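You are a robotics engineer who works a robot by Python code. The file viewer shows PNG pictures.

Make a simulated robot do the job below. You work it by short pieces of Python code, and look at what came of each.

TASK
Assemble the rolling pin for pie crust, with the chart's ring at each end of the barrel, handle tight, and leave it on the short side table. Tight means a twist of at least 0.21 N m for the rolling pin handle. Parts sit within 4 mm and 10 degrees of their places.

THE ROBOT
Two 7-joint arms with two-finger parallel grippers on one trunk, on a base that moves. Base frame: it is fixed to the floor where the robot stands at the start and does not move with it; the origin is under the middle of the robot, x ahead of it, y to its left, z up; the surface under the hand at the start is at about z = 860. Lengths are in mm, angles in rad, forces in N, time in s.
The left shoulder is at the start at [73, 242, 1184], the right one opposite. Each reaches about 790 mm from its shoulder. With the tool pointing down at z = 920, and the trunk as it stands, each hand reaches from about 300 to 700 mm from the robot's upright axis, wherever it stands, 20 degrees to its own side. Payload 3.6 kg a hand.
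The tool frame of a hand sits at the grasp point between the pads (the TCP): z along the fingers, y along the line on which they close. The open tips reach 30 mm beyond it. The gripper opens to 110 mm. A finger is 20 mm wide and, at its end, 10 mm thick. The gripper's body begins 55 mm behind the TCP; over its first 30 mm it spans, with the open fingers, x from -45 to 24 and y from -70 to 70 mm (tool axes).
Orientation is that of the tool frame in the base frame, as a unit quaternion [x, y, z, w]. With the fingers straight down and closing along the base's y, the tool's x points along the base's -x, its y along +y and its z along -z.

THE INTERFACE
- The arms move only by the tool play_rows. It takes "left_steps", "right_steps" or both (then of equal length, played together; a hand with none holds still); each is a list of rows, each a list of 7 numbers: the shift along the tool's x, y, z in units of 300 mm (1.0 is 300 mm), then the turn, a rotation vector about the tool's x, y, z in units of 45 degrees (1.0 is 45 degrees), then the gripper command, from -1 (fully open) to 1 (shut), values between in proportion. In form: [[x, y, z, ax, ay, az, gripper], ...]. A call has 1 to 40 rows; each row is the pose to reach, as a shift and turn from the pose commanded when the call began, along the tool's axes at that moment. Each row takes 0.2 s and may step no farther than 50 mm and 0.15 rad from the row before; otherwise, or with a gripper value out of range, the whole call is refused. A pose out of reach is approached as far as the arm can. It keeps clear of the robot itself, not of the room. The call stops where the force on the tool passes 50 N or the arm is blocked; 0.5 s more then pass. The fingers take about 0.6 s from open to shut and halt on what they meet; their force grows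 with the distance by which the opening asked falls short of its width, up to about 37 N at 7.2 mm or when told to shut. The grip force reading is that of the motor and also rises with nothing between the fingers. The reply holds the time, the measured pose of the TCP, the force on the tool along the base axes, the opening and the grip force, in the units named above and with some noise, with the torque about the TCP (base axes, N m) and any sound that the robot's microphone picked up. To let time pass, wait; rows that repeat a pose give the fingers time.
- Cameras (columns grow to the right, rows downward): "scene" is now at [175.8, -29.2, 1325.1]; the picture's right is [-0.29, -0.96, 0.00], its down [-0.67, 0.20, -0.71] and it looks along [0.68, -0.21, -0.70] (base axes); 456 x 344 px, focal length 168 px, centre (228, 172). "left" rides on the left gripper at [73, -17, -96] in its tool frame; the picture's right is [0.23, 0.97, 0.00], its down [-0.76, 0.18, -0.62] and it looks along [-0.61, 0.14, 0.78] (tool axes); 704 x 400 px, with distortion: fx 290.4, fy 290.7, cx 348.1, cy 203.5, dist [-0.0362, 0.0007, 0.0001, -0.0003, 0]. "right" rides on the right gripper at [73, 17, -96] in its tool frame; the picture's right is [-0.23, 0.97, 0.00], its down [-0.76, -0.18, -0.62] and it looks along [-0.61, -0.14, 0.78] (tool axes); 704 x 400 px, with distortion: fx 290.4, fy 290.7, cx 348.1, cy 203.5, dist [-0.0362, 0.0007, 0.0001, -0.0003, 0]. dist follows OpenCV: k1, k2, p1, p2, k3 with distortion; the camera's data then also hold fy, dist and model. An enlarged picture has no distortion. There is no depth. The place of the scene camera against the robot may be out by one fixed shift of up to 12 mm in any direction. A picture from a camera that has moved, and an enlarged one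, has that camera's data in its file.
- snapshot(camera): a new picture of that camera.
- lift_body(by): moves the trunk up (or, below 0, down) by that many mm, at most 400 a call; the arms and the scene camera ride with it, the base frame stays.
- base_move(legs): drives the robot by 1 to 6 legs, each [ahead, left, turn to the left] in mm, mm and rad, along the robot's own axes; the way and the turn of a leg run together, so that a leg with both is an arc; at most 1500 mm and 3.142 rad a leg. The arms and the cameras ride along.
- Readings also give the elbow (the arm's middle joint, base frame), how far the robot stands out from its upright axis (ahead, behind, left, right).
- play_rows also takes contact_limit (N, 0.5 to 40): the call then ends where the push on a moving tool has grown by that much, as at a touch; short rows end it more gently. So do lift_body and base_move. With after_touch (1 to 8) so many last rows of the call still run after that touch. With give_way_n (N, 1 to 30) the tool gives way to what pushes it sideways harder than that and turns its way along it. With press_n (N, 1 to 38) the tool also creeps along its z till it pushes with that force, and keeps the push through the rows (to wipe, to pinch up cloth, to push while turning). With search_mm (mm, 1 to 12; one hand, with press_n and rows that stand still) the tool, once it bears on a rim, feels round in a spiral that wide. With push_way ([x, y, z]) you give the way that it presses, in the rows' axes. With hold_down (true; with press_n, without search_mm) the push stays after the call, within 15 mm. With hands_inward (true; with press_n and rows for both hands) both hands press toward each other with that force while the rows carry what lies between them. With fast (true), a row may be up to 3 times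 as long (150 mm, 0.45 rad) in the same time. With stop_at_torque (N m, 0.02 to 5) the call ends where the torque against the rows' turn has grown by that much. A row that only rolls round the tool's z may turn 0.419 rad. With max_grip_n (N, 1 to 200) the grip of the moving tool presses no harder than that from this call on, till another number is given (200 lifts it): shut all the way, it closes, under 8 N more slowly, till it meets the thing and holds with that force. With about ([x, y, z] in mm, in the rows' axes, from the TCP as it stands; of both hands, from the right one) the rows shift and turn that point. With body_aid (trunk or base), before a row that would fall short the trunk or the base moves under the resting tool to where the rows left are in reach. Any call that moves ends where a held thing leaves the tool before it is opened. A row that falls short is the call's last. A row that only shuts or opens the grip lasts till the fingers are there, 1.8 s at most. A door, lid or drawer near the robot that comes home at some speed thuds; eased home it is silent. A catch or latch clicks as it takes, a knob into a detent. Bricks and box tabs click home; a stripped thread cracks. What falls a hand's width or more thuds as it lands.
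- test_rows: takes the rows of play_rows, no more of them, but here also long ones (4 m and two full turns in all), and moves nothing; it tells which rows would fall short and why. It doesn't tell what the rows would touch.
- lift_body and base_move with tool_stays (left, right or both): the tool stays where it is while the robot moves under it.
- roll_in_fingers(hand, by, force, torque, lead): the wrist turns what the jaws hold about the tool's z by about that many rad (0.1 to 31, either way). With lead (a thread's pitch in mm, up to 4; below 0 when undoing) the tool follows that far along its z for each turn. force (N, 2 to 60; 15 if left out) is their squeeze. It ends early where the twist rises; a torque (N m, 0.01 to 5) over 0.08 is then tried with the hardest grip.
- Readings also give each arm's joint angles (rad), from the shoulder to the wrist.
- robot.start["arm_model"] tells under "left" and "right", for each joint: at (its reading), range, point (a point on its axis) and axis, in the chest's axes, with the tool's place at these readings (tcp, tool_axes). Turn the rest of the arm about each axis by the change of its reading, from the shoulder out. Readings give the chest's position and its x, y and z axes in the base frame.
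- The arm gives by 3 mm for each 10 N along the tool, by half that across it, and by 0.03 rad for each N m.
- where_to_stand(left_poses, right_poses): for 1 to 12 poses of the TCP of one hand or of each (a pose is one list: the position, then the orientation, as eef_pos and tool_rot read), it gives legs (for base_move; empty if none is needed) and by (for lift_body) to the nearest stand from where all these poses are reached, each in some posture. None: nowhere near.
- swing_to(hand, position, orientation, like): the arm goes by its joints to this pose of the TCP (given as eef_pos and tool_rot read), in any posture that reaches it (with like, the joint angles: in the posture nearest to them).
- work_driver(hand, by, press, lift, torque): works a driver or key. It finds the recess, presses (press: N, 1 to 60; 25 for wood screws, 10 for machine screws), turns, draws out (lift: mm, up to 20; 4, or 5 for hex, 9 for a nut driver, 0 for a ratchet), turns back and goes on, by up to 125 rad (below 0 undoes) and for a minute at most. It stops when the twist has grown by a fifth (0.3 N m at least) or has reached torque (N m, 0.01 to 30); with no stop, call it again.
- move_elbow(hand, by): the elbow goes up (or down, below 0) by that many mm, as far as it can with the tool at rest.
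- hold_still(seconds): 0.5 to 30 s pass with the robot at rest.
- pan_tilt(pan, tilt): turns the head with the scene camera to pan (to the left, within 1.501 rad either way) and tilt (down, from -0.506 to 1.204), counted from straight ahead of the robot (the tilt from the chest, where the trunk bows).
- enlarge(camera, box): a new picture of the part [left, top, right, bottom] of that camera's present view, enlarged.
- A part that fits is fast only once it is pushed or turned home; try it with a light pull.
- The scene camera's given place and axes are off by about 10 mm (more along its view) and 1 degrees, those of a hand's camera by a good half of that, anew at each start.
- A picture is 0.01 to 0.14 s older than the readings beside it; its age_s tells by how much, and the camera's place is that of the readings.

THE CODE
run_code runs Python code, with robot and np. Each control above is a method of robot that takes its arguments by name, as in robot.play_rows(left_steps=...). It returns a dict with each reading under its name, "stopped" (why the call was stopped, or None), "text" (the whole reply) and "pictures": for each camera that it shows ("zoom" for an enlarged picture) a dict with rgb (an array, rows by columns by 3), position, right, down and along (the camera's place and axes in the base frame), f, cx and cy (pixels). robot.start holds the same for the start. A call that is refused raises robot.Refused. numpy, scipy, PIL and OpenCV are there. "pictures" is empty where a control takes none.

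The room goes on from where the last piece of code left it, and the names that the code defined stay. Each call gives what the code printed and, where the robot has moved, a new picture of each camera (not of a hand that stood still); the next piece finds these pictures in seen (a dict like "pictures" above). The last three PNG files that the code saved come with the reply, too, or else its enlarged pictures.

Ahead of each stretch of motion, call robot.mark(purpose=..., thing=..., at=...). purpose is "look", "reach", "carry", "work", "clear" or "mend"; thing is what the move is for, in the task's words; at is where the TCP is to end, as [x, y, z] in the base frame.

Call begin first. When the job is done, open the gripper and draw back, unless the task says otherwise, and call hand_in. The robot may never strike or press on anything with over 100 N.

Request:
begin()

```text
The code runs in /workdir/runs/start0.
time_s: 0.0
left_eef_pos: [504.1, 268.0, 1129.4]
left_tool_rot: [-0.001, 1.0, 0.001, -0.001]
left_force: [-0.5, -0.5, -0.3]
left_wrist_torque: [-0.02, -0.01, 0.0]
left_gripper_width: 110.1
left_gripper_force: 0.0
left_joint angles: [1.995, 0.838, -1.529, 1.641, 2.595, -2.265, 1.651]
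left_elbow: [296.3, 451.6, 1248.4]
right_eef_pos: [434.1, -143.9, 1164.7]
right_tool_rot: [0.0, 1.0, 0.0, 0.0]
right_force: [-0.1, 0.0, -0.1]
right_wrist_torque: [-0.02, -0.01, -0.01]
right_gripper_width: 110.2
right_gripper_force: 0.0
right_joint angles: [2.253, 0.63, -1.686, 1.838, -1.78, 2.032, -2.618]
right_elbow: [306.9, -401.1, 1319.2]
trunk travel left (down, up): [-300.0, 463.0]
robot x, y, heading: [-2.2, -0.1, 0.001]
stands out: [557.0, 279.0, 521.0, 466.0]
chest position: [52.6, -0.7, 1185.5]
chest axes: [[0.989, 0.0, -0.1477], [0.0, 1.0, 0.0], [0.1477, 0.0, 0.989]]
head pan, tilt: [-0.295, 0.777]
at 0 s; pictures: scene, right, left
```

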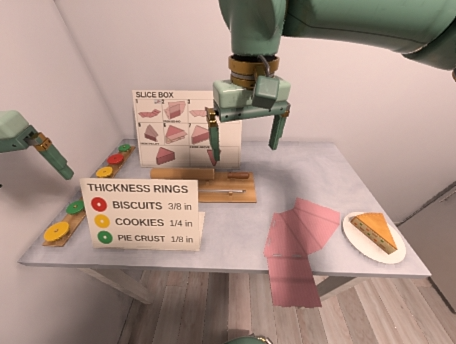

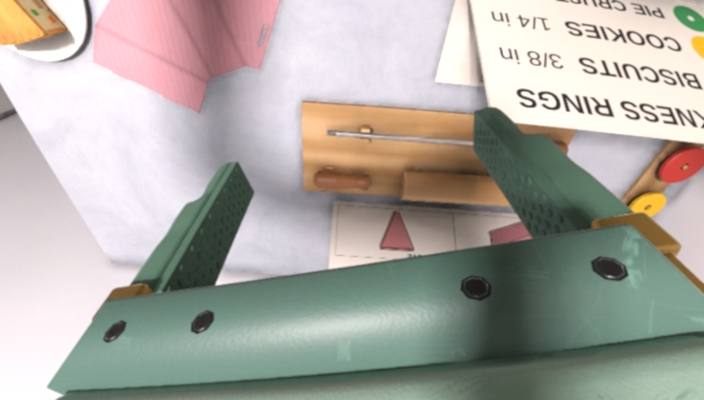

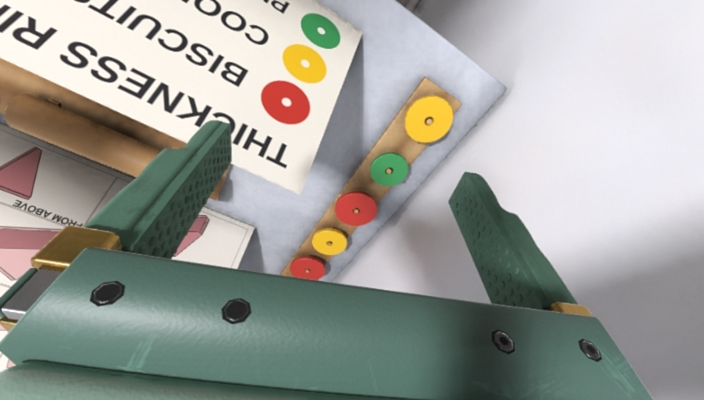

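```python
from PIL import Image
import json
S=robot.start
print(S.keys())
for k,v in S['pictures'].items():
    print(k,{a:(b if a!='rgb' else b.shape) for a,b in v.items()})
print(S['arm_model'])
r=robot.enlarge(camera='scene',box=[130,140,280,230]); Image.fromarray(r['pictures']['zoom']['rgb']).save('a.png')
r=robot.enlarge(camera='scene',box=[20,130,220,280]); Image.fromarray(r['pictures']['zoom']['rgb']).save('b.png')
r=robot.enlarge(camera='right',box=[280,70,600,240]); Image.fromarray(r['pictures']['zoom']['rgb']).save('c.png')
print(r['text'])
```

```text
dict_keys(['stopped', 'text', 'time_s', 'left_eef_pos', 'left_tool_rot', 'left_force', 'left_wrist_torque', 'left_gripper_width', 'left_gripper_force', 'left_joint angles', 'left_elbow', 'right_eef_pos', 'right_tool_rot', 'right_force', 'right_wrist_torque', 'right_gripper_width', 'right_gripper_force', 'right_joint angles', 'right_elbow', 'trunk travel left (down, up)', 'robot x, y, heading', 'stands out', 'chest position', 'chest axes', 'head pan, tilt', 'pictures', 'arm_model'])
scene {'position': array([ 175.8,  -29.2, 1325.1]), 'right': array([-2.90e-01, -9.57e-01,  2.00e-04]), 'down': array([-0.6709,  0.2032, -0.7132]), 'along': array([ 0.6825, -0.207 , -0.7009]), 'f': 168.4, 'cx': 228.0, 'cy': 172.0, 'age_s': 0.025, 'rgb': (344, 456, 3)}
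right {'position': array([ 362.2, -129.2, 1261.6]), 'right': array([2.263e-01, 9.740e-01, 6.000e-04]), 'down': array([ 0.762 , -0.1774,  0.6228]), 'along': array([ 0.6067, -0.1404, -0.7824]), 'f': 290.4, 'cx': 348.1, 'cy': 203.5, 'fy': 290.7, 'dist': array([-0.0362,  0.0007,  0.0001, -0.0003,  0.    ]), 'model': 'radial', 'age_s': 0.044, 'rgb': (400, 704, 3)}
left {'position': array([ 432.1,  250.7, 1224.8]), 'right': array([-0.2274,  0.9738, -0.0014]), 'down': array([0.7612, 0.1786, 0.6235]), 'along': array([ 0.6075,  0.1407, -0.7818]), 'f': 290.4, 'cx': 348.1, 'cy': 203.5, 'fy': 290.7, 'dist': array([-0.0362,  0.0007,  0.0001, -0.0003,  0.    ]), 'model': 'radial', 'age_s': 0.019, 'rgb': (400, 704, 3)}
{'left': {'at': [1.99456, 0.83723, -1.52804, 1.64096, 2.59513, -2.26561, 1.65091], 'range': [[-1.15192, 2.96706], [-0.40143, 2.56563], [-2.56563, 2.56563], [0.03491, 2.51327], [-2.86234, 2.86234], [-2.86234, 2.86234], [-3.00197, 3.00197]], 'point': [[19.3, 173.6, 0.2], [19.3, 241.7, 0.2], [76.4, 311.2, 26.0], [228.9, 453.9, 96.2], [304.6, 407.9, 134.8], [424.9, 267.0, 198.3], [433.0, 267.0, 143.9]], 'axis': [[0.0, -1.0, 0.0], [-0.4116, 0.0, 0.9113], [-0.6101, -0.7428, -0.2756], [0.4402, -0.0286, -0.8974], [-0.6144, 0.7193, -0.3242], [-0.9276, 0.0686, 0.3672], [-0.1477, 0.0001, 0.989]], 'slides': [False, False, False, False, False, False, False], 'tcp': [452.9, 267.0, 10.4], 'tool_axes': [[-0.989, -0.0008, -0.1477], [-0.0008, 1.0, -0.0002], [0.1477, -0.0001, -0.989]]}, 'right': {'at': [2.25339, 0.62954, -1.68616, 1.83853, -1.78058, 2.03139, -2.6173], 'range': [[-1.15192, 2.96706], [-0.40143, 2.56563], [-2.56563, 2.56563], [0.03491, 2.51327], [-2.86234, 2.86234], [-2.86234, 2.86234], [-3.00197, 3.00197]], 'point': [[19.3, -173.7, 0.2], [19.3, -241.8, 0.2], [78.0, -296.9, 47.9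], [230.2, -402.1, 167.5], [283.4, -326.7, 196.5], [350.3, -144.6, 222.9], [358.4, -144.6, 168.5]], 'axis': [[0.0, -1.0, 0.0], [0.6313, 0.0, -0.7756], [0.6269, -0.5888, 0.5102], [-0.5745, 0.093, 0.8132], [0.3417, 0.9301, 0.135], [-0.3554, 0.7494, -0.5586], [0.1473, 0.0001, -0.9891]], 'slides': [False, False, False, False, False, False, False], 'tcp': [378.3, -144.6, 35.0], 'tool_axes': [[-0.9891, -0.0004, -0.1473], [-0.0004, 1.0, 0.0], [0.1473, 0.0001, -0.9891]]}}
2.13 times; it has an f, cx and cy of its own
at 0 s; pictures: a.png, b.png, c.png
```

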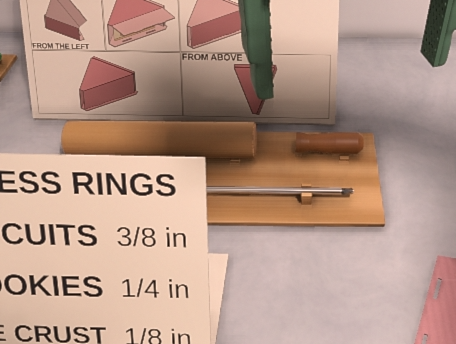

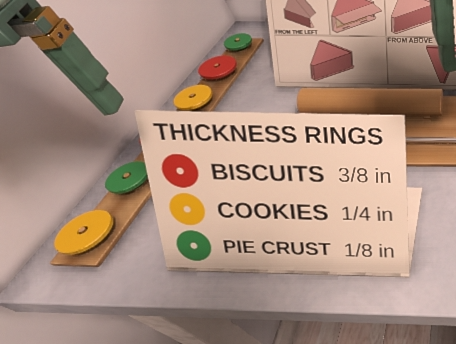

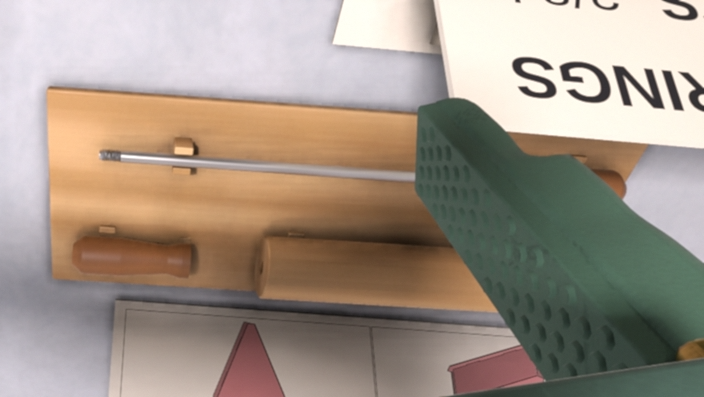

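```python
r=robot.enlarge(camera='left',box=[260,60,500,300]); Image.fromarray(r['pictures']['zoom']['rgb']).save('a.png'); ZL1=r['pictures']['zoom']
r=robot.enlarge(camera='left',box=[0,40,260,220]); Image.fromarray(r['pictures']['zoom']['rgb']).save('b.png'); ZL2=r['pictures']['zoom']
r=robot.enlarge(camera='right',box=[295,90,435,210]); Image.fromarray(r['pictures']['zoom']['rgb']).save('c.png'); ZR1=r['pictures']['zoom']
for z in (ZL1,ZL2,ZR1): print({a:(b if a!='rgb' else b.shape) for a,b in z.items()})
```

```text
{'position': array([ 432.1,  250.7, 1224.8]), 'right': array([-0.2274,  0.9738, -0.0014]), 'down': array([0.7612, 0.1786, 0.6235]), 'along': array([ 0.6075,  0.1407, -0.7818]), 'f': 472.2, 'cx': 298.4, 'cy': 237.7, 'age_s': 0.019, 'rgb': (397, 704, 3)}
{'position': array([ 432.1,  250.7, 1224.8]), 'right': array([-0.2274,  0.9738, -0.0014]), 'down': array([0.7612, 0.1786, 0.6235]), 'along': array([ 0.6075,  0.1407, -0.7818]), 'f': 596.8, 'cx': 816.1, 'cy': 360.9, 'age_s': 0.019, 'rgb': (397, 704, 3)}
{'position': array([ 362.2, -129.2, 1261.6]), 'right': array([2.263e-01, 9.740e-01, 6.000e-04]), 'down': array([ 0.762 , -0.1774,  0.6228]), 'along': array([ 0.6067, -0.1404, -0.7824]), 'f': 952.6, 'cx': 295.7, 'cy': 375.3, 'age_s': 0.044, 'rgb': (397, 704, 3)}
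at 0 s; pictures: a.png, b.png, c.png
```

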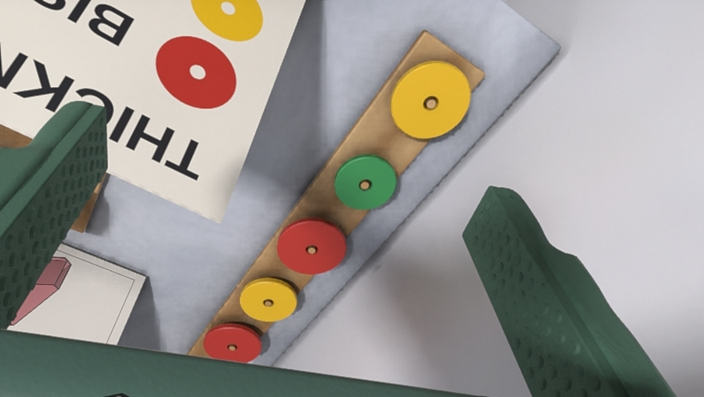

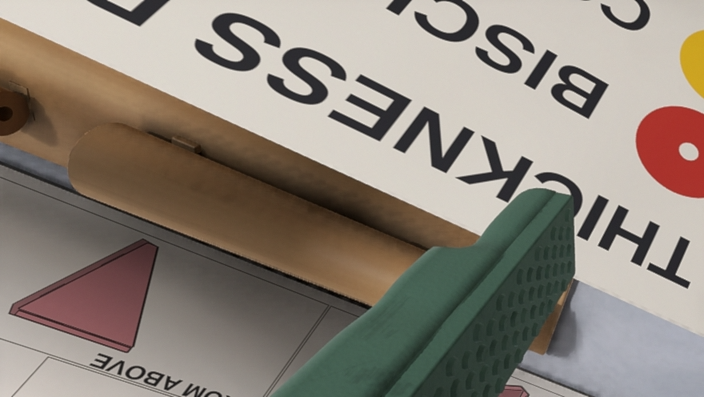

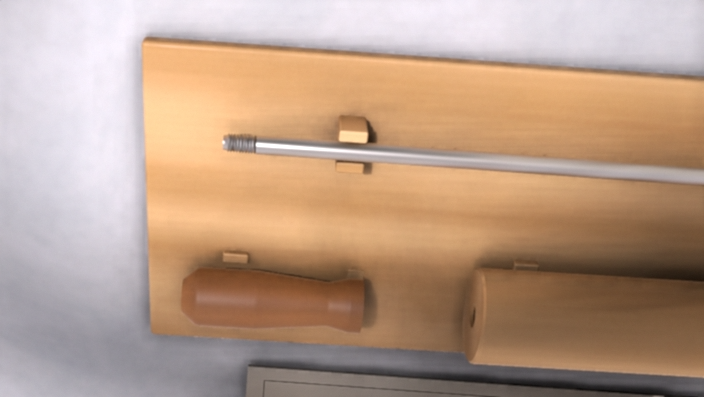

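```python
ZS0=robot.snapshot(camera='scene')['pictures']['scene']
def zoom(cam,box,name=None):
    r=robot.enlarge(camera=cam,box=list(box)); z=r['pictures']['zoom']
    if name: Image.fromarray(z['rgb']).save(name)
    return z
ZS1=zoom('scene',[140,150,270,215],'zs1.png')
ZS2=zoom('scene',[30,185,110,255],'zs2.png')
ZS3=zoom('scene',[85,130,161,187],'zs3.png')
robot.mark(purpose='look',thing='short side table',at=[434,-144,1165])
r=robot.pan_tilt(pan=-1.45,tilt=0.6); print(r['text']); P1=r['pictures']
Image.fromarray(robot.snapshot(camera='scene')['pictures']['scene']['rgb']).resize((912,688)).save('a.png')
```

```text
time_s: 1.8
left_eef_pos: [504.1, 268.5, 1129.6]
left_tool_rot: [-0.001, 1.0, 0.001, -0.002]
left_force: [0.1, -0.4, -0.2]
left_wrist_torque: [0.02, 0.02, -0.03]
left_gripper_width: 110.1
left_gripper_force: 0.1
left_joint angles: [1.995, 0.838, -1.529, 1.641, 2.597, -2.267, 1.649]
left_elbow: [296.3, 451.6, 1248.4]
right_eef_pos: [433.8, -143.6, 1165.1]
right_tool_rot: [0.0, 1.0, 0.0, 0.0]
right_force: [0.9, 0.6, 0.4]
right_wrist_torque: [0.01, 0.03, -0.02]
right_gripper_width: 110.2
right_gripper_force: 0.1
right_joint angles: [2.253, 0.628, -1.686, 1.838, -1.78, 2.032, -2.616]
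right_elbow: [306.9, -401.1, 1319.2]
trunk travel left (down, up): [-300.0, 463.0]
robot x, y, heading: [-2.2, -0.1, 0.001]
stands out: [557.0, 279.0, 521.0, 466.0]
chest position: [52.6, -0.7, 1185.5]
chest axes: [[0.989, 0.0, -0.1477], [0.0, 1.0, 0.0], [0.1477, 0.0, 0.989]]
head pan, tilt: [-1.45, 0.6]
at 2 s; pictures: scene, zs2.png, zs3.png, a.png
```

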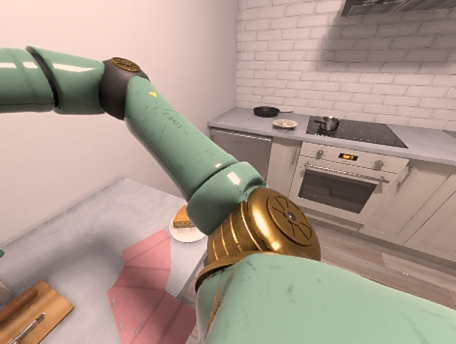

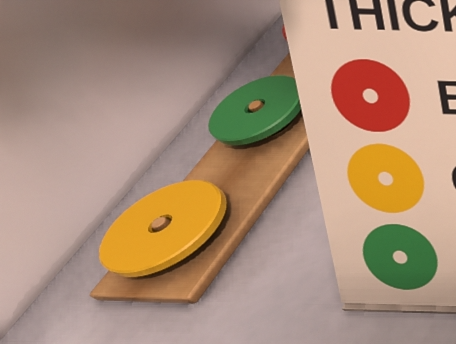

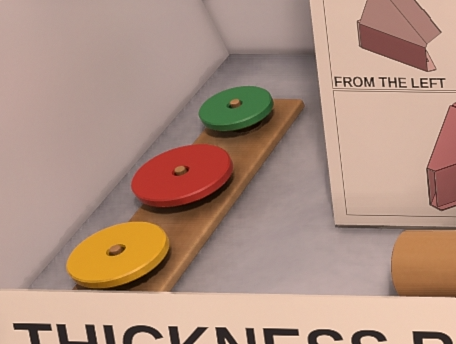

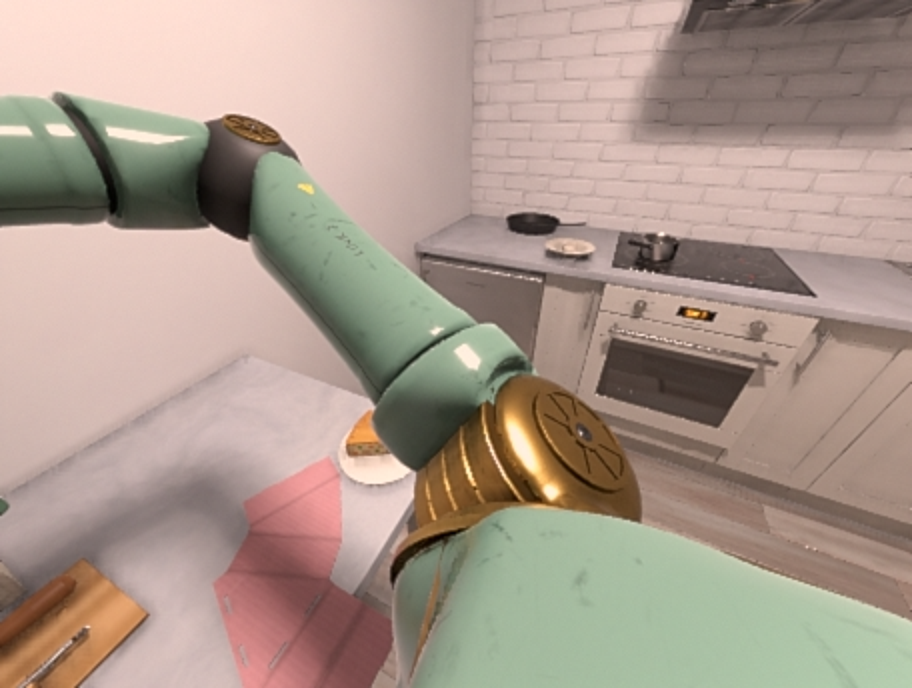

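```python
r=robot.pan_tilt(pan=1.5,tilt=0.6); P2=robot.snapshot(camera='scene')['pictures']['scene']
Image.fromarray(P2['rgb']).resize((912,688)).save('a.png')
```

```text
at 5 s; pictures: scene, a.png
```

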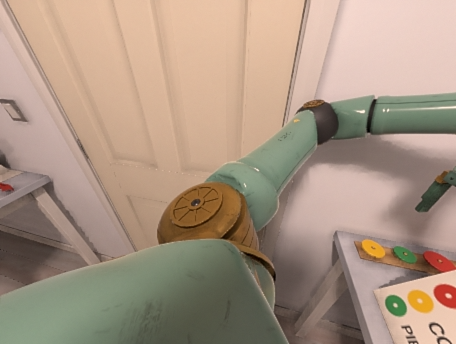

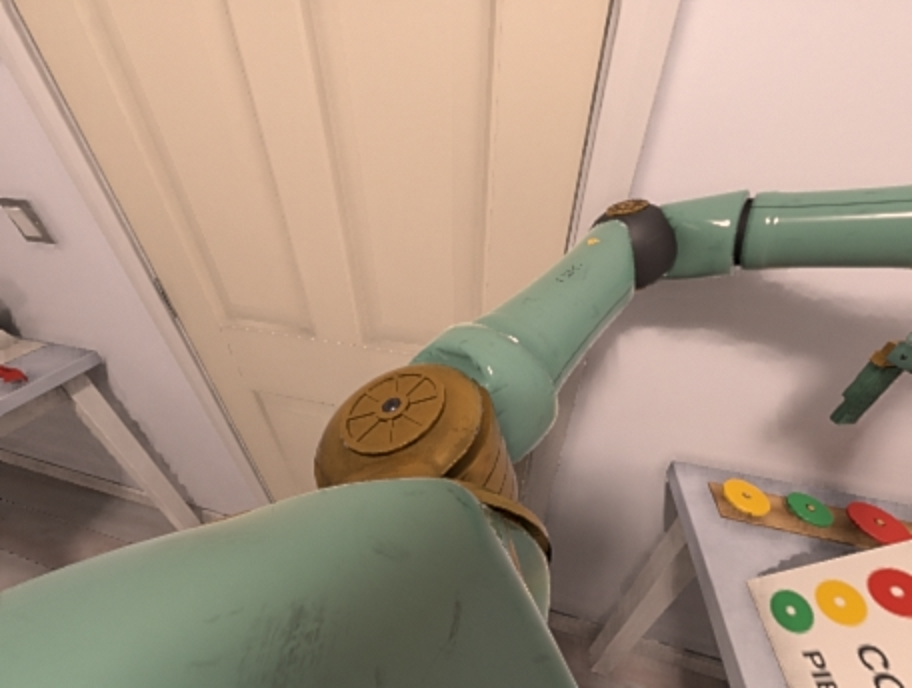

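```python
import cv2
from scipy.spatial.transform import Rotation as Rot, Slerp
np.set_printoptions(precision=3,suppress=True,linewidth=160)
def ray(p,u,v):
    if 'dist' in p and p.get('dist') is not None:
        K=np.array([[p['f'],0,p['cx']],[0,p.get('fy',p['f']),p['cy']],[0,0,1.]])
        x,y=cv2.undistortPoints(np.array([[[u,v]]],float),K,np.array(p['dist'],float))[0,0]
    else:
        x=(u-p['cx'])/p['f']; y=(v-p['cy'])/p['f']
    d=np.array(p['along'])+x*np.array(p['right'])+y*np.array(p['down'])
    return np.array(p['position'],float),d/np.linalg.norm(d)
def onz(p,u,v,z):
    o,d=ray(p,u,v); return o+d*(z-o[2])/d[2]
def onplane(p,u,v,pt,n):
    o,d=ray(p,u,v); n=np.array(n,float); return o+d*np.dot(np.array(pt)-o,n)/np.dot(d,n)
def proj(p,X):
    q=np.array(X,float)-p['position']; z=q@p['along']; x=q@p['right']/z; y=q@p['down']/z
    if 'dist' in p and p.get('dist') is not None:
        k1,k2,p1,p2,k3=p['dist']; r2=x*x+y*y; s=1+k1*r2+k2*r2*r2+k3*r2**3
        x,y=x*s+2*p1*x*y+p2*(r2+2*x*x), y*s+p1*(r2+2*y*y)+2*p2*x*y
    return np.stack([p['cx']+p['f']*x,p['cy']+p.get('fy',p['f'])*y],-1)
def tri(*obs):
    A=np.zeros((3,3));b=np.zeros(3);rs=[]
    for p,u,v in obs:
        o,d=ray(p,u,v);M=np.eye(3)-np.outer(d,d);A+=M;b+=M@o;rs.append((o,M))
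    X=np.linalg.solve(A,b); return X,[round(float(np.linalg.norm(M@(X-o))),1) for o,M in rs]
ZS4=zoom('scene',[0,130,100,240],'a.png')
ZS5=zoom('scene',[330,220,456,315],'b.png')
print('wall-floor',onz(P2,205/2,520/2,0),onz(P2,555/2,610/2,0),onz(P2,600/2,627/2,0))
print('table corner',onz(P2,672/2,462/2,860), onz(S['pictures']['left'],507,90,860), onz(ZS0,19,264,860))
print('side corner',onz(P2,100/2,352/2,860))
print('near green',tri((ZL1,365,185),(ZS2,255,105)))
print('yellow',tri((ZL1,431,103),(ZS2,161,222)))
print('yellow2',tri((ZL1,268,303),(ZS3,116,250)))
print('red2',tri((ZL1,232,348),(ZS3,180,170)))
Image.open('zs1.png').save('c.png')
```

```text
wall-floor [-865.978  897.431    0.   ] [440.29  505.935   0.   ] [568.712 452.245   0.   ]
table corner [474.778 439.44  860.   ] [495.274 467.406 860.   ] [463.994 436.307 860.   ]
side corner [-739.433  845.367  860.   ]
near green (array([647.756, 371.201, 838.604]), [7.2, 7.2])
yellow (array([560.862, 398.632, 839.258]), [3.1, 3.1])
yellow2 (array([803.55 , 308.262, 852.119]), [13.2, 13.2])
red2 (array([876.69 , 278.59 , 860.031]), [15.1, 15.1])
at 5 s; pictures: a.png, b.png, c.png
```

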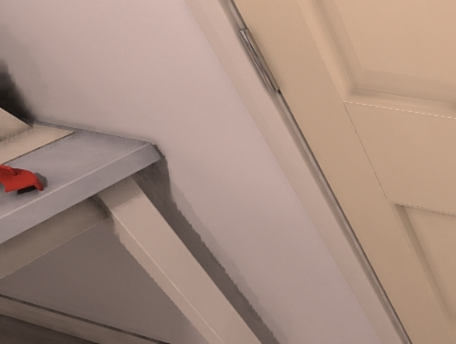

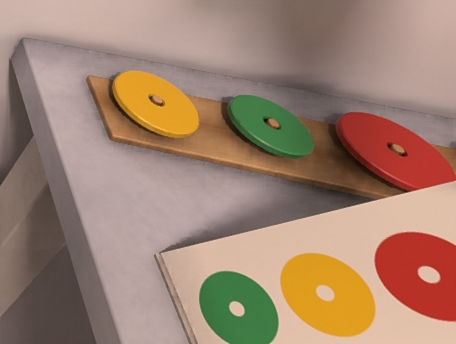

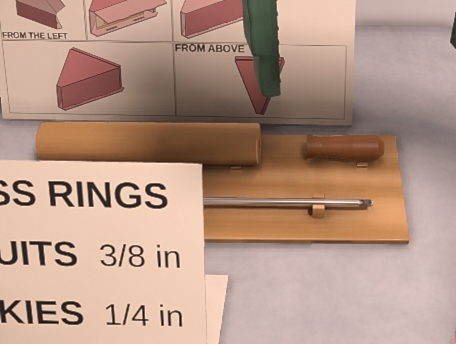

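```python
robot.mark(purpose='look',thing='rolling pin parts',at=[504,268,1129])
r=robot.pan_tilt(pan=0.1,tilt=0.65); R0=r
def pose(r,h): return np.array(r[h+'_eef_pos'],float),Rot.from_quat(r[h+'_tool_rot']).as_matrix()
def draw(p,pts,name=None,scale=1,col=(255,0,0),img=None):
    im=p['rgb'].copy() if img is None else img
    if img is None and scale!=1: im=cv2.resize(im,None,fx=scale,fy=scale,interpolation=cv2.INTER_CUBIC)
    for X in pts:
        u,v=(proj(p,X))*scale
        if abs(u)<1e4 and abs(v)<1e4: cv2.drawMarker(im,(int(round(u)),int(round(v))),col,cv2.MARKER_CROSS,8,1)
    if name: Image.fromarray(im).save(name)
    return im
def tips(r,h):
    p,R=pose(r,h); w=r[h+'_gripper_width']/2
    return [p+R@np.array([x,s*y,z]) for x in(-10,10) for s in(-1,1) for y,z in((w,30),(w+10,30),(w,0),(w,-30))]
P3=robot.snapshot(camera='scene')['pictures']['scene']
draw(P3,tips(r,'left')+tips(r,'right'),'a.png',3)
PL=robot.snapshot(camera='left')['pictures']['left'];PR=robot.snapshot(camera='right')['pictures']['right']
draw(PL,tips(r,'left'),'b.png',2);draw(PR,tips(r,'right'),'c.png',2)
for p in (ZS0,P1['scene'] if P1 else P2,P2,P3): print(p['position'],p['along'])
```

```text
[ 175.8  -29.2 1325.1] [ 0.682 -0.207 -0.701]
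[  87.   110.6 1343.9] [ 0.059  0.823 -0.564]
[  87.   110.6 1343.9] [ 0.059  0.823 -0.564]
[ 186.9   10.7 1338.4] [ 0.792  0.078 -0.605]
at 7 s; pictures: scene, a.png, b.png, c.png
```

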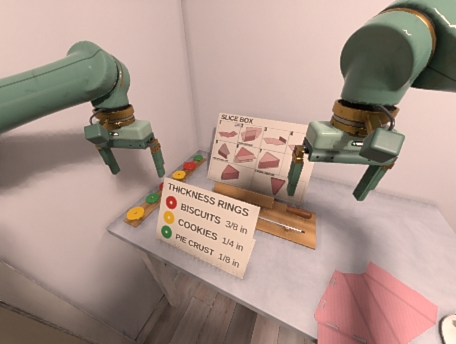

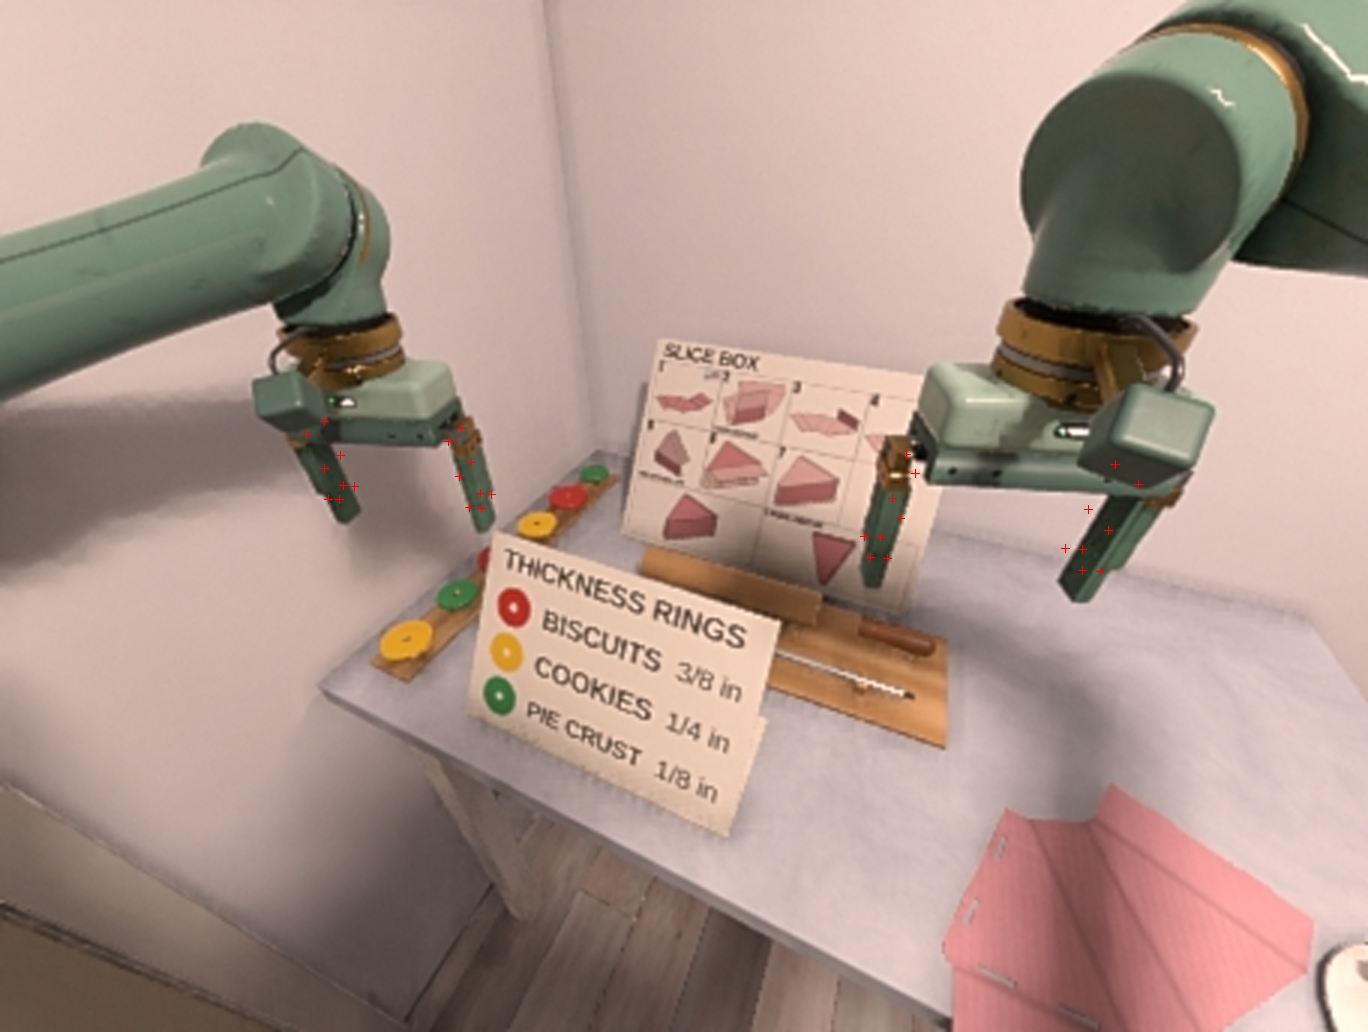

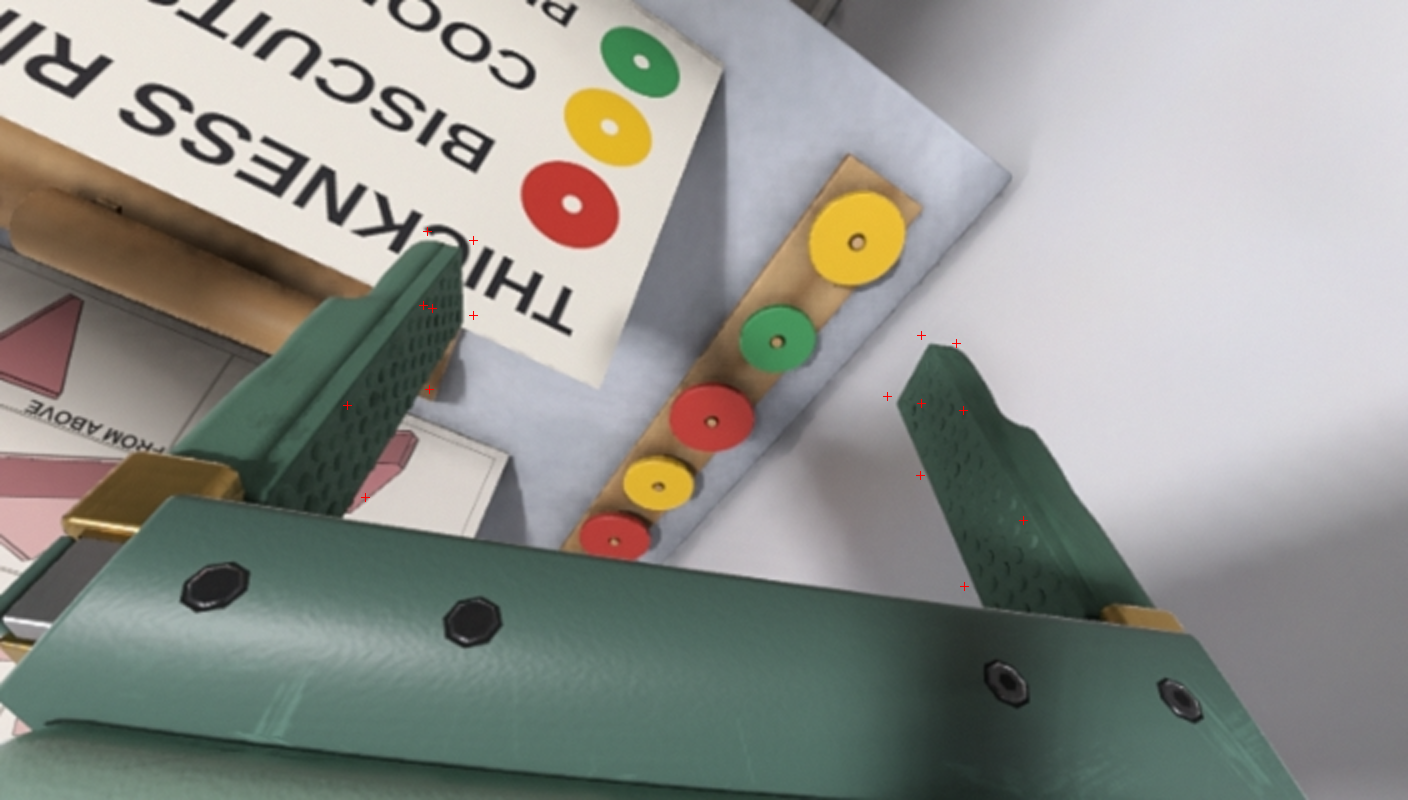

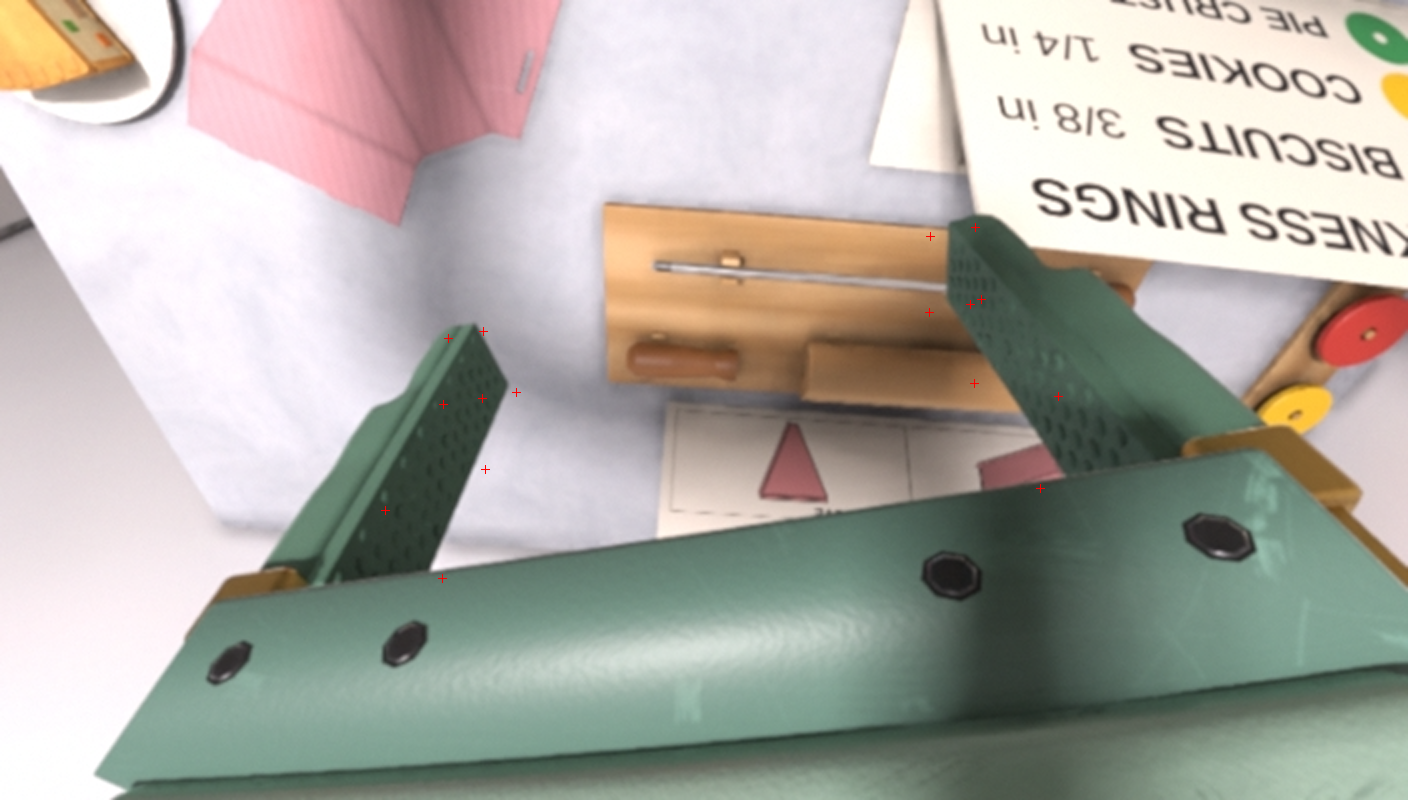

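```python
import time
def hires(cam,box,k):
    base=robot.snapshot(camera=cam)['pictures'][cam]
    H,W=base['rgb'].shape[:2]; tw,th=W/k,H/k
    l,t,rr,b=box
    nx=max(1,int(np.ceil((rr-l-tw)/(tw*0.85)))+1); ny=max(1,int(np.ceil((b-t-th)/(th*0.85)))+1)
    f=base['f']*k
    out={a:base[a] for a in('position','right','down','along')}; out.update(f=f,cx=(base['cx']-l)*k,cy=(base['cy']-t)*k,cam=cam)
    Wo,Ho=int((rr-l)*k),int((b-t)*k); acc=np.zeros((Ho,Wo,3),np.float32); wt=np.zeros((Ho,Wo),np.float32)
    for x0 in (np.linspace(l,rr-tw,nx) if nx>1 else [np.clip((l+rr-tw)/2,0,W-tw)]):
        for y0 in (np.linspace(t,b-th,ny) if ny>1 else [np.clip((t+b-th)/2,0,H-th)]):
            z=robot.enlarge(camera=cam,box=[int(x0),int(y0),int(min(W,np.ceil(x0+tw))),int(min(H,np.ceil(y0+th)))])['pictures']['zoom']
            s=f/z['f']; M=np.array([[s,0,out['cx']-s*z['cx']+(s-1)/2],[0,s,out['cy']-s*z['cy']+(s-1)/2]])
            h,w=z['rgb'].shape[:2]; yy,xx=np.mgrid[:h,:w]; m=np.minimum(np.minimum(xx,w-1-xx),np.minimum(yy,h-1-yy)).astype(np.float32)**2
            mm=cv2.warpAffine(m,M,(Wo,Ho)); acc+=cv2.warpAffine(z['rgb'].astype(np.float32),M,(Wo,Ho))*mm[...,None]; wt+=mm
    out['rgb']=(acc/np.maximum(wt,1e-6)[...,None]).clip(0,255).astype(np.uint8)
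    return out
def save(p,n): Image.fromarray(p['rgb']).save(n)
t=time.time()
HS=hires('scene',[70,90,420,300],4); save(HS,'a.png')
HL=hires('left',[0,0,704,400],2.2); save(HL,'b.png')
HR=hires('right',[0,0,704,400],2.2); save(HR,'c.png')
print(time.time()-t)
```

```text
19.25791335105896
at 7 s; pictures: a.png, b.png, c.png
```

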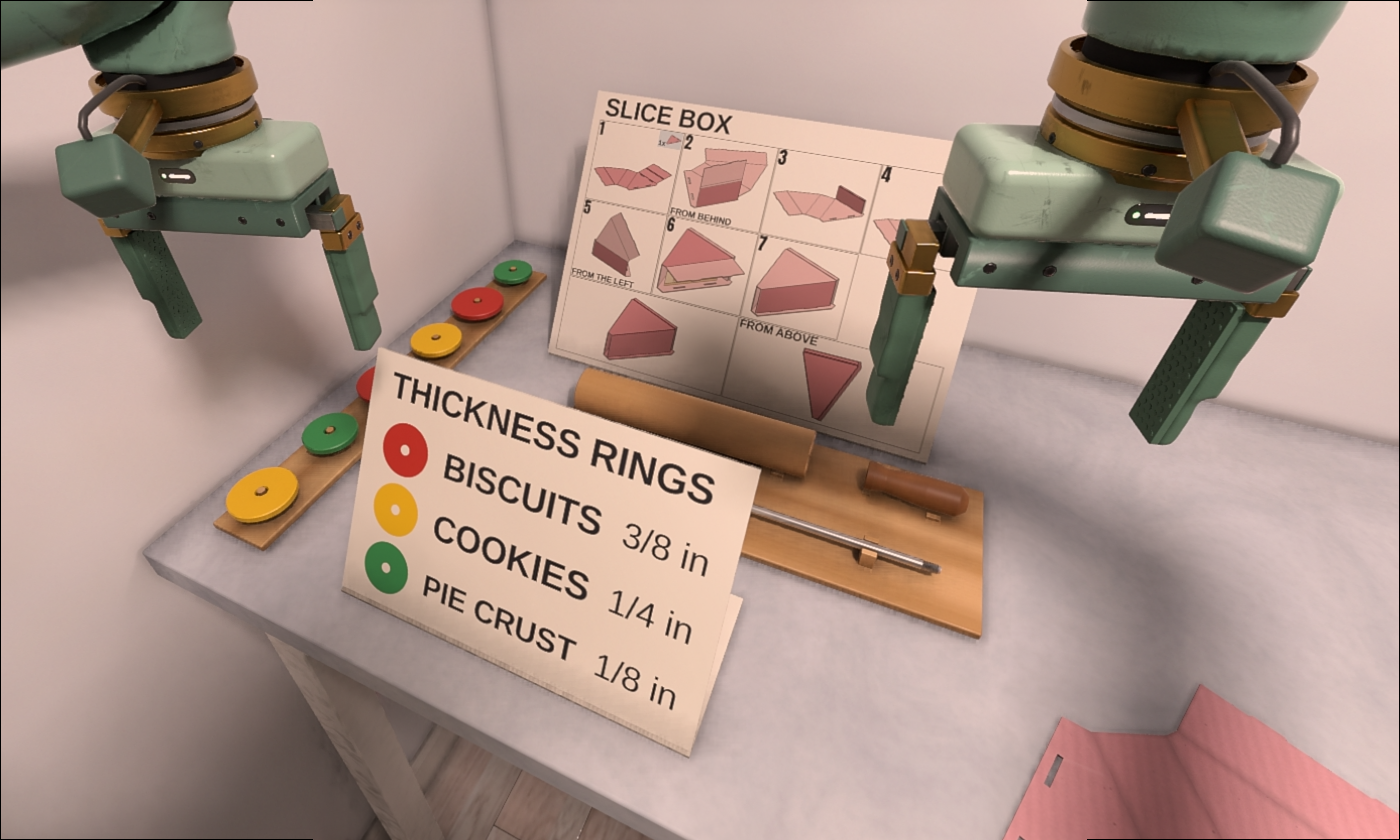

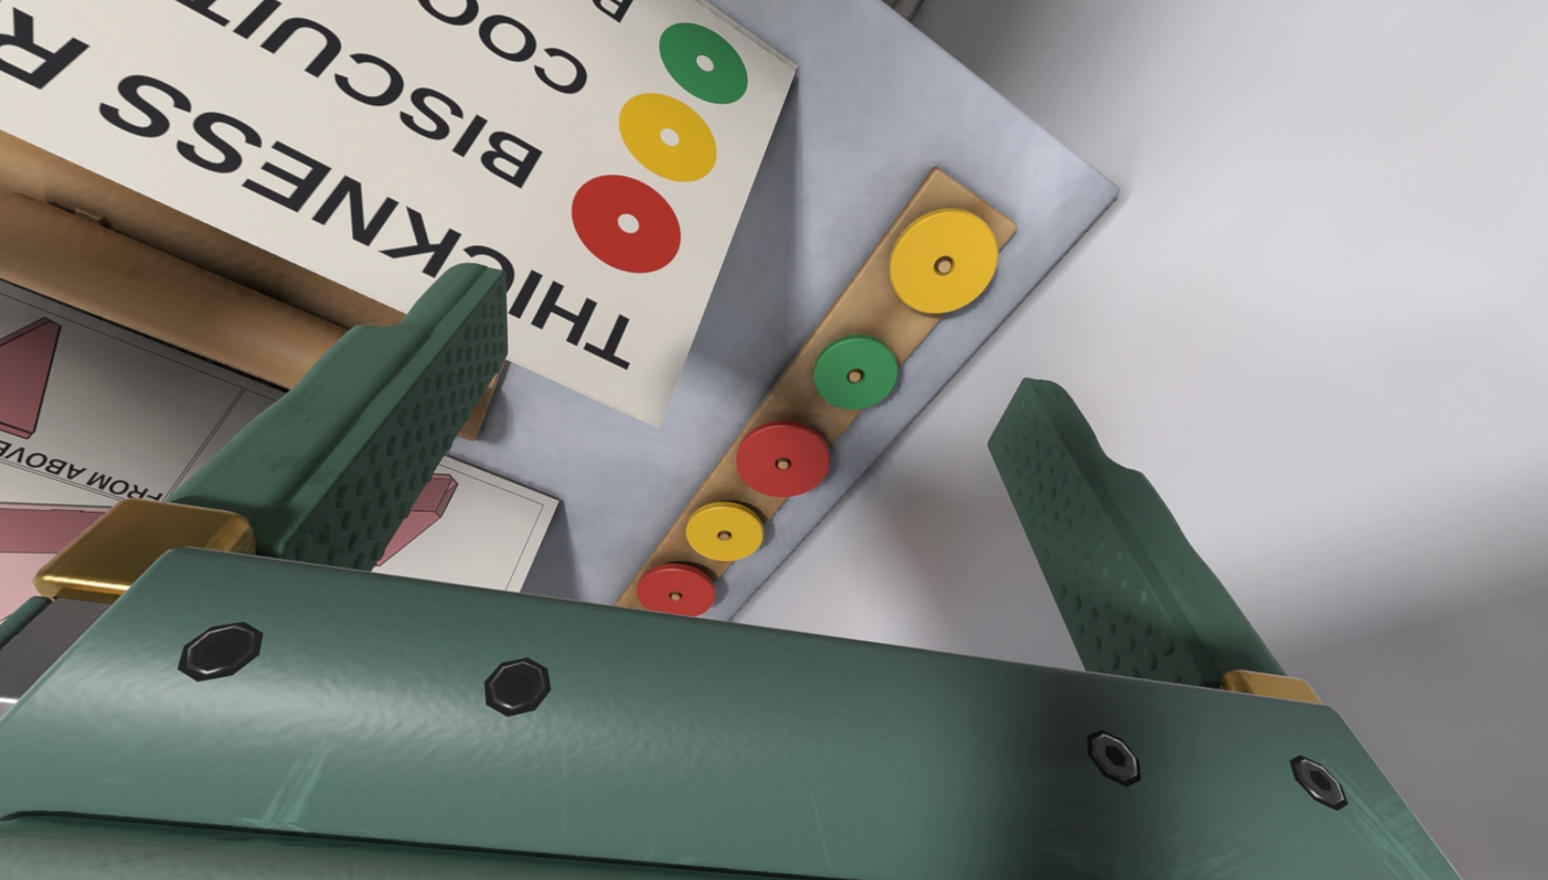

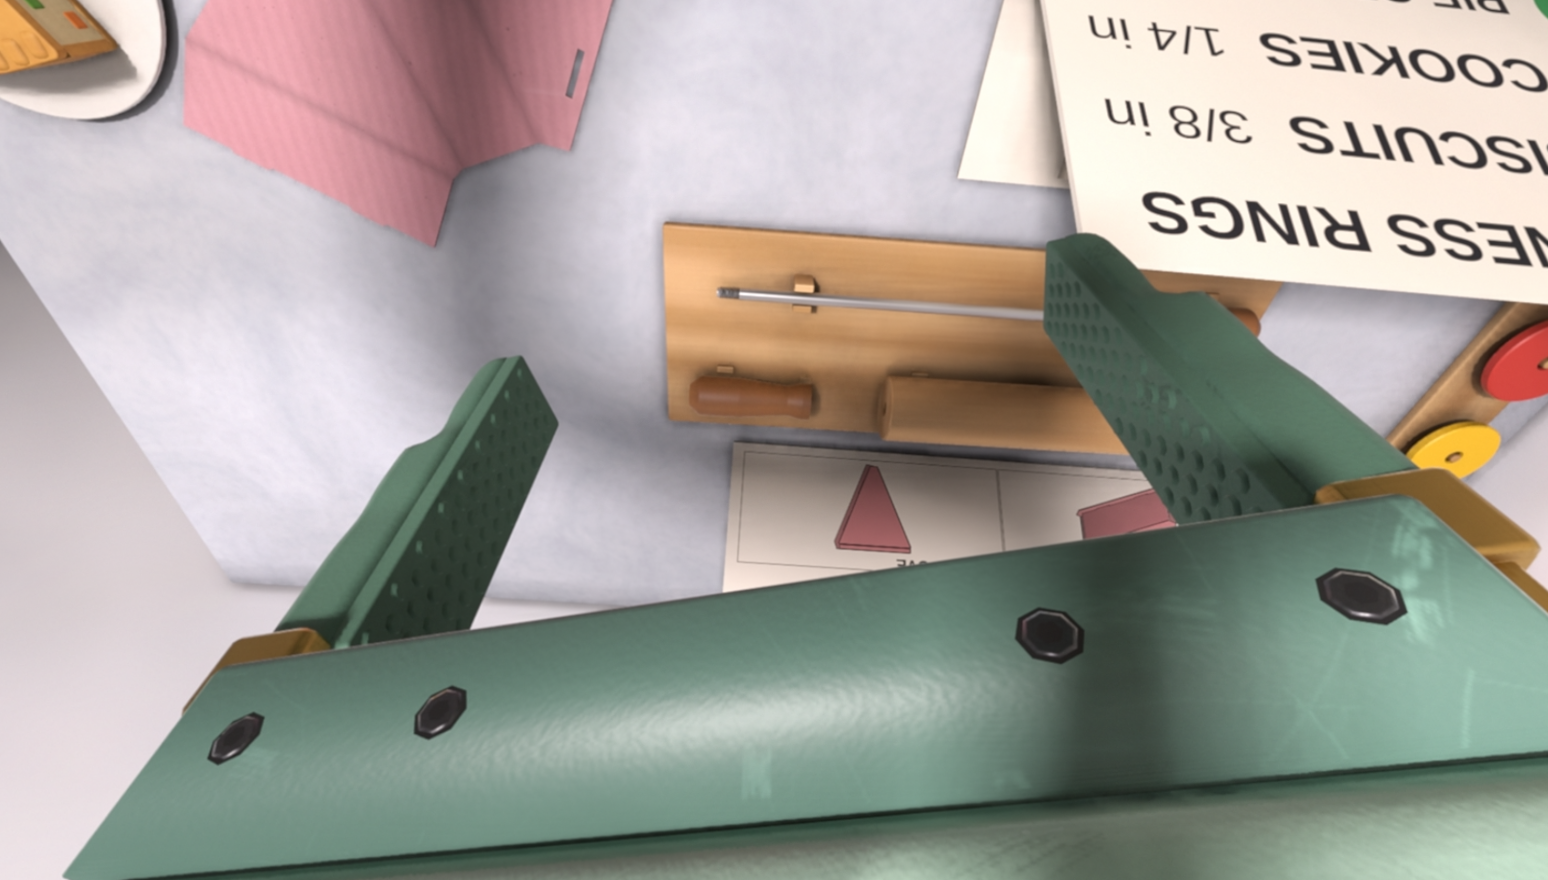

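```python
from scipy.optimize import least_squares
for z in (ZS0,ZS1,ZS2,ZS3,ZS4,ZS5,P2,P3): z['cam']='scene'
for z in (ZL1,ZL2,PL): z['cam']='left'
for z in (ZR1,PR): z['cam']='right'
OBS=[]
def add(p,**k):
    for n,uv in k.items(): OBS.append((p,n,np.array(uv,float)))
add(HS,y1=(261,491),g1=(329,430),y2=(436,338),r2=(477,300),g2=(512,269),hr=(405,450),hy=(395,510),hg=(386,568),ctl=(379,348),cbb=(742,598),rkl=(215,523),rkr=(263,546),tc=(144,551),bfr=(981,635),bbr=(984,492),sbl=(549,353),sbr=(929,463),p1=(1062,717),p2=(1202,684),tip=(940,569))
add(HL,y1=(944,265),g1=(855,376),r1=(783,464),y2=(725,535),r2=(675,596),hr=(628,223),hy=(669,137),hg=(705,63),ctl=(660,428),rkr=(936,167),rkl=(1017,229),tc=(1120,192),sbl=(560,500))
add(HR,y2=(1454,457),r1=(1544,364),cbb=(958,178),bfr=(664,224),bbr=(669,420),sbr=(734,443),p1=(570,151),p2=(435,247),tip=(717,292))
add(ZS2,g1=(255,105),y1=(161,222),hr=(370,96),hy=(385,178),hg=(400,257))
add(ZS3,y2=(116,250),r2=(180,170),g2=(234,103),sbl=(334,225))
add(ZS5,y1=(157,100),g1=(273,123),r1=(398,149),hg=(237,309),hy=(325,293),hr=(429,275))
add(ZS1,bfr=(409,241),tip=(372,204))
add(PR,hg=(1380/2-.25,37/2-.25))
TOBS=[]
def addt(p,r,h,**k):
    for n,uv in k.items(): TOBS.append((p,pose(r,h),r[h+'_gripper_width'],n,np.array(uv,float)))
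addt(HS,R0,'right',bp=(990,268),ap=(1049,270),fmm=(1129,413))
addt(HS,R0,'left',am=(243,220),bm=(277,224),fpm=(202,320))
addt(HL,R0,'left',bm=(220,651),am=(517,686),ap=(1113,757),bp=(1318,782),fmp=(500,270),fmm=(508,358),fpp=(1026,378),fpm=(988,444))
addt(HR,R0,'right',bm=(236,738),am=(440,712),ap=(1049,635),bp=(1361,595),fmp=(521,356),fmm=(558,424),fpp=(1047,243),fpm=(1044,328))
CI={'scene':0,'left':6,'right':12}
CAL=np.zeros(21)
def cor(p,cal=None):
    cal=CAL if cal is None else cal
    c=cal[CI[p['cam']]:][:6]; M=np.stack([p['right'],p['down'],p['along']],1)
    q=dict(p); q['position']=p['position']+M@c[:3]
    if p['cam']=='scene': q['position']=q['position']+Rot.from_euler('z',p.get('hd',0)).apply(cal[18:21])
    M2=M@Rot.from_rotvec(c[3:]).as_matrix(); q['right'],q['down'],q['along']=M2.T
    return q
def toolpt(n,w,g):
    s=1 if n[1]=='p' else -1
    if n[0] in 'ab': return np.array([g[0],s*(g[2] if n[0]=='a' else g[3]),g[1]])
    return np.array([(1 if n[2]=='p' else -1)*g[4],s*(w/2+g[5]),g[6]])
G0=np.array([20,-62,32,52,10,0,30.]); GS=np.array([10,10,10,10,1,1.0,1.5])
W={}
def BA(verbose=True):
    global CAL,GG
    names=sorted({n for _,n,_ in OBS if sum(1 for o in OBS if o[1]==n)>1})
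    X0=[W.get(n) if n in W else tri(*[(p,*uv) for p,m,uv in OBS if m==n])[0] for n in names]
    sig=np.array([6,6,10,.012,.012,.012]+[3.5,3.5,6,.007,.007,.007]*2+[6,6,6])
    def res(x,rep=False):
        cal=x[:21];g=x[21:28];P=dict(zip(names,x[28:].reshape(-1,3)));out=[cal/sig,(g-G0)/GS];cache={}
        def C(p):
            if id(p) not in cache: cache[id(p)]=cor(p,cal)
            return cache[id(p)]
        for p,n,uv in OBS:
            if n in P:
                e=(proj(C(p),P[n])-uv)/p['f']/0.002; out.append(e)
                if rep and np.abs(e).max()>1.2: print(p['cam'],n,e)
        for p,(t,R),w,n,uv in TOBS:
            X=t+R@toolpt(n,w,g); d=np.linalg.norm(X-p['position'])
            e=(proj(C(p),X)-uv)/p['f']/np.hypot(0.002,0.3/d); out.append(e)
            if rep and np.abs(e).max()>1.2: print(p['cam'],n,e)
        return np.concatenate(out)
    x0=np.concatenate([CAL,G0,np.ravel(X0)])
    s=least_squares(res,x0,loss='soft_l1',f_scale=1.5,x_scale=np.concatenate([sig,GS,np.ones(3*len(names))*5]))
    CAL=s.x[:21];GG=s.x[21:28];W.update(zip(names,s.x[28:].reshape(-1,3)))
    sd=np.sqrt(np.diag(np.linalg.inv(s.jac.T@s.jac)))
    if verbose:
        res(s.x,True);print('cal',CAL[:18].reshape(3,6),CAL[18:],'\nsd',sd[:18].reshape(3,6),'\ng',GG)
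        for i,n in enumerate(names): print(n,W[n].round(1),sd[28+3*i:][:3].round(1))
BA()
for h,p in(('left',HL),('right',HR)):
    t,R=pose(R0,h); print(R.T@(p['position']-t), R.T@p['along'])
```

```text
scene bm [ 1.349 -0.904]
left fmp [2.189 0.379]
left fmm [-0.639 -2.176]
cal [[ -1.552 -12.358  -8.435   0.014  -0.006  -0.002]
 [  0.506  -1.977   4.869   0.002  -0.004   0.006]
 [  0.448   0.423   6.787  -0.006  -0.008  -0.001]] [ 1.919 -3.799  2.715] 
sd [[1.185 3.055 2.806 0.003 0.002 0.001]
 [0.301 0.963 1.637 0.003 0.002 0.002]
 [0.25  0.959 1.623 0.003 0.002 0.002]] 
g [ 23.495 -63.683  25.023  45.573   9.631   0.549  29.487]
bbr [ 628.8 -269.6  866.7] [6.1 3.6 8. ]
bfr [ 486.6 -224.6  866.2] [2.2 1.6 4.5]
cbb [502.5 -46.8 860.4] [2.  0.8 4. ]
ctl [ 575.3  245.1 1036.2] [1.7 0.6 2.6]
g1 [624.7 351.1 886.9] [2.3 1.4 3. ]
g2 [938.1 248.5 886. ] [39.9 14.  24.4]
hg [481.3 234.6 890. ] [1.2 0.6 2.3]
hr [527.5 219.1 975.7] [1.2 0.5 2.2]
hy [504.3 226.9 933.2] [1.2 0.6 2.3]
p1 [ 435.8 -266.   858.5] [1.8 1.9 4.6]
p2 [ 468.9 -374.   860.1] [2.5 3.7 5.6]
r1 [706.  325.8 883.3] [2.3 1.3 2.7]
r2 [855.5 271.6 889.4] [4.8 1.7 3.9]
rkl [526.5 417.2 862.2] [1.8 2.3 4.2]
rkr [504.6 358.6 867.3] [1.6 1.6 3.8]
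sbl [794.  172.2 863.5] [3.8 1.1 3.7]
sbr [ 660.3 -227.5  867.4] [6.7 2.9 8.1]
tc [496.6 465.7 856.6] [1.6 2.6 4.1]
tip [ 531.5 -202.5  879.4] [2.8 1.5 5. ]
y1 [547.1 376.7 886.2] [1.7 1.4 2.8]
y2 [781.2 298.9 885.6] [2.9 1.5 3. ]
[ 72.315 -16.965 -95.146] [-0.61   0.138  0.78 ]
[ 71.9  14.7 -96.9] [-0.606 -0.14   0.783]
at 7 s; pictures: none, as the robot has not moved
```

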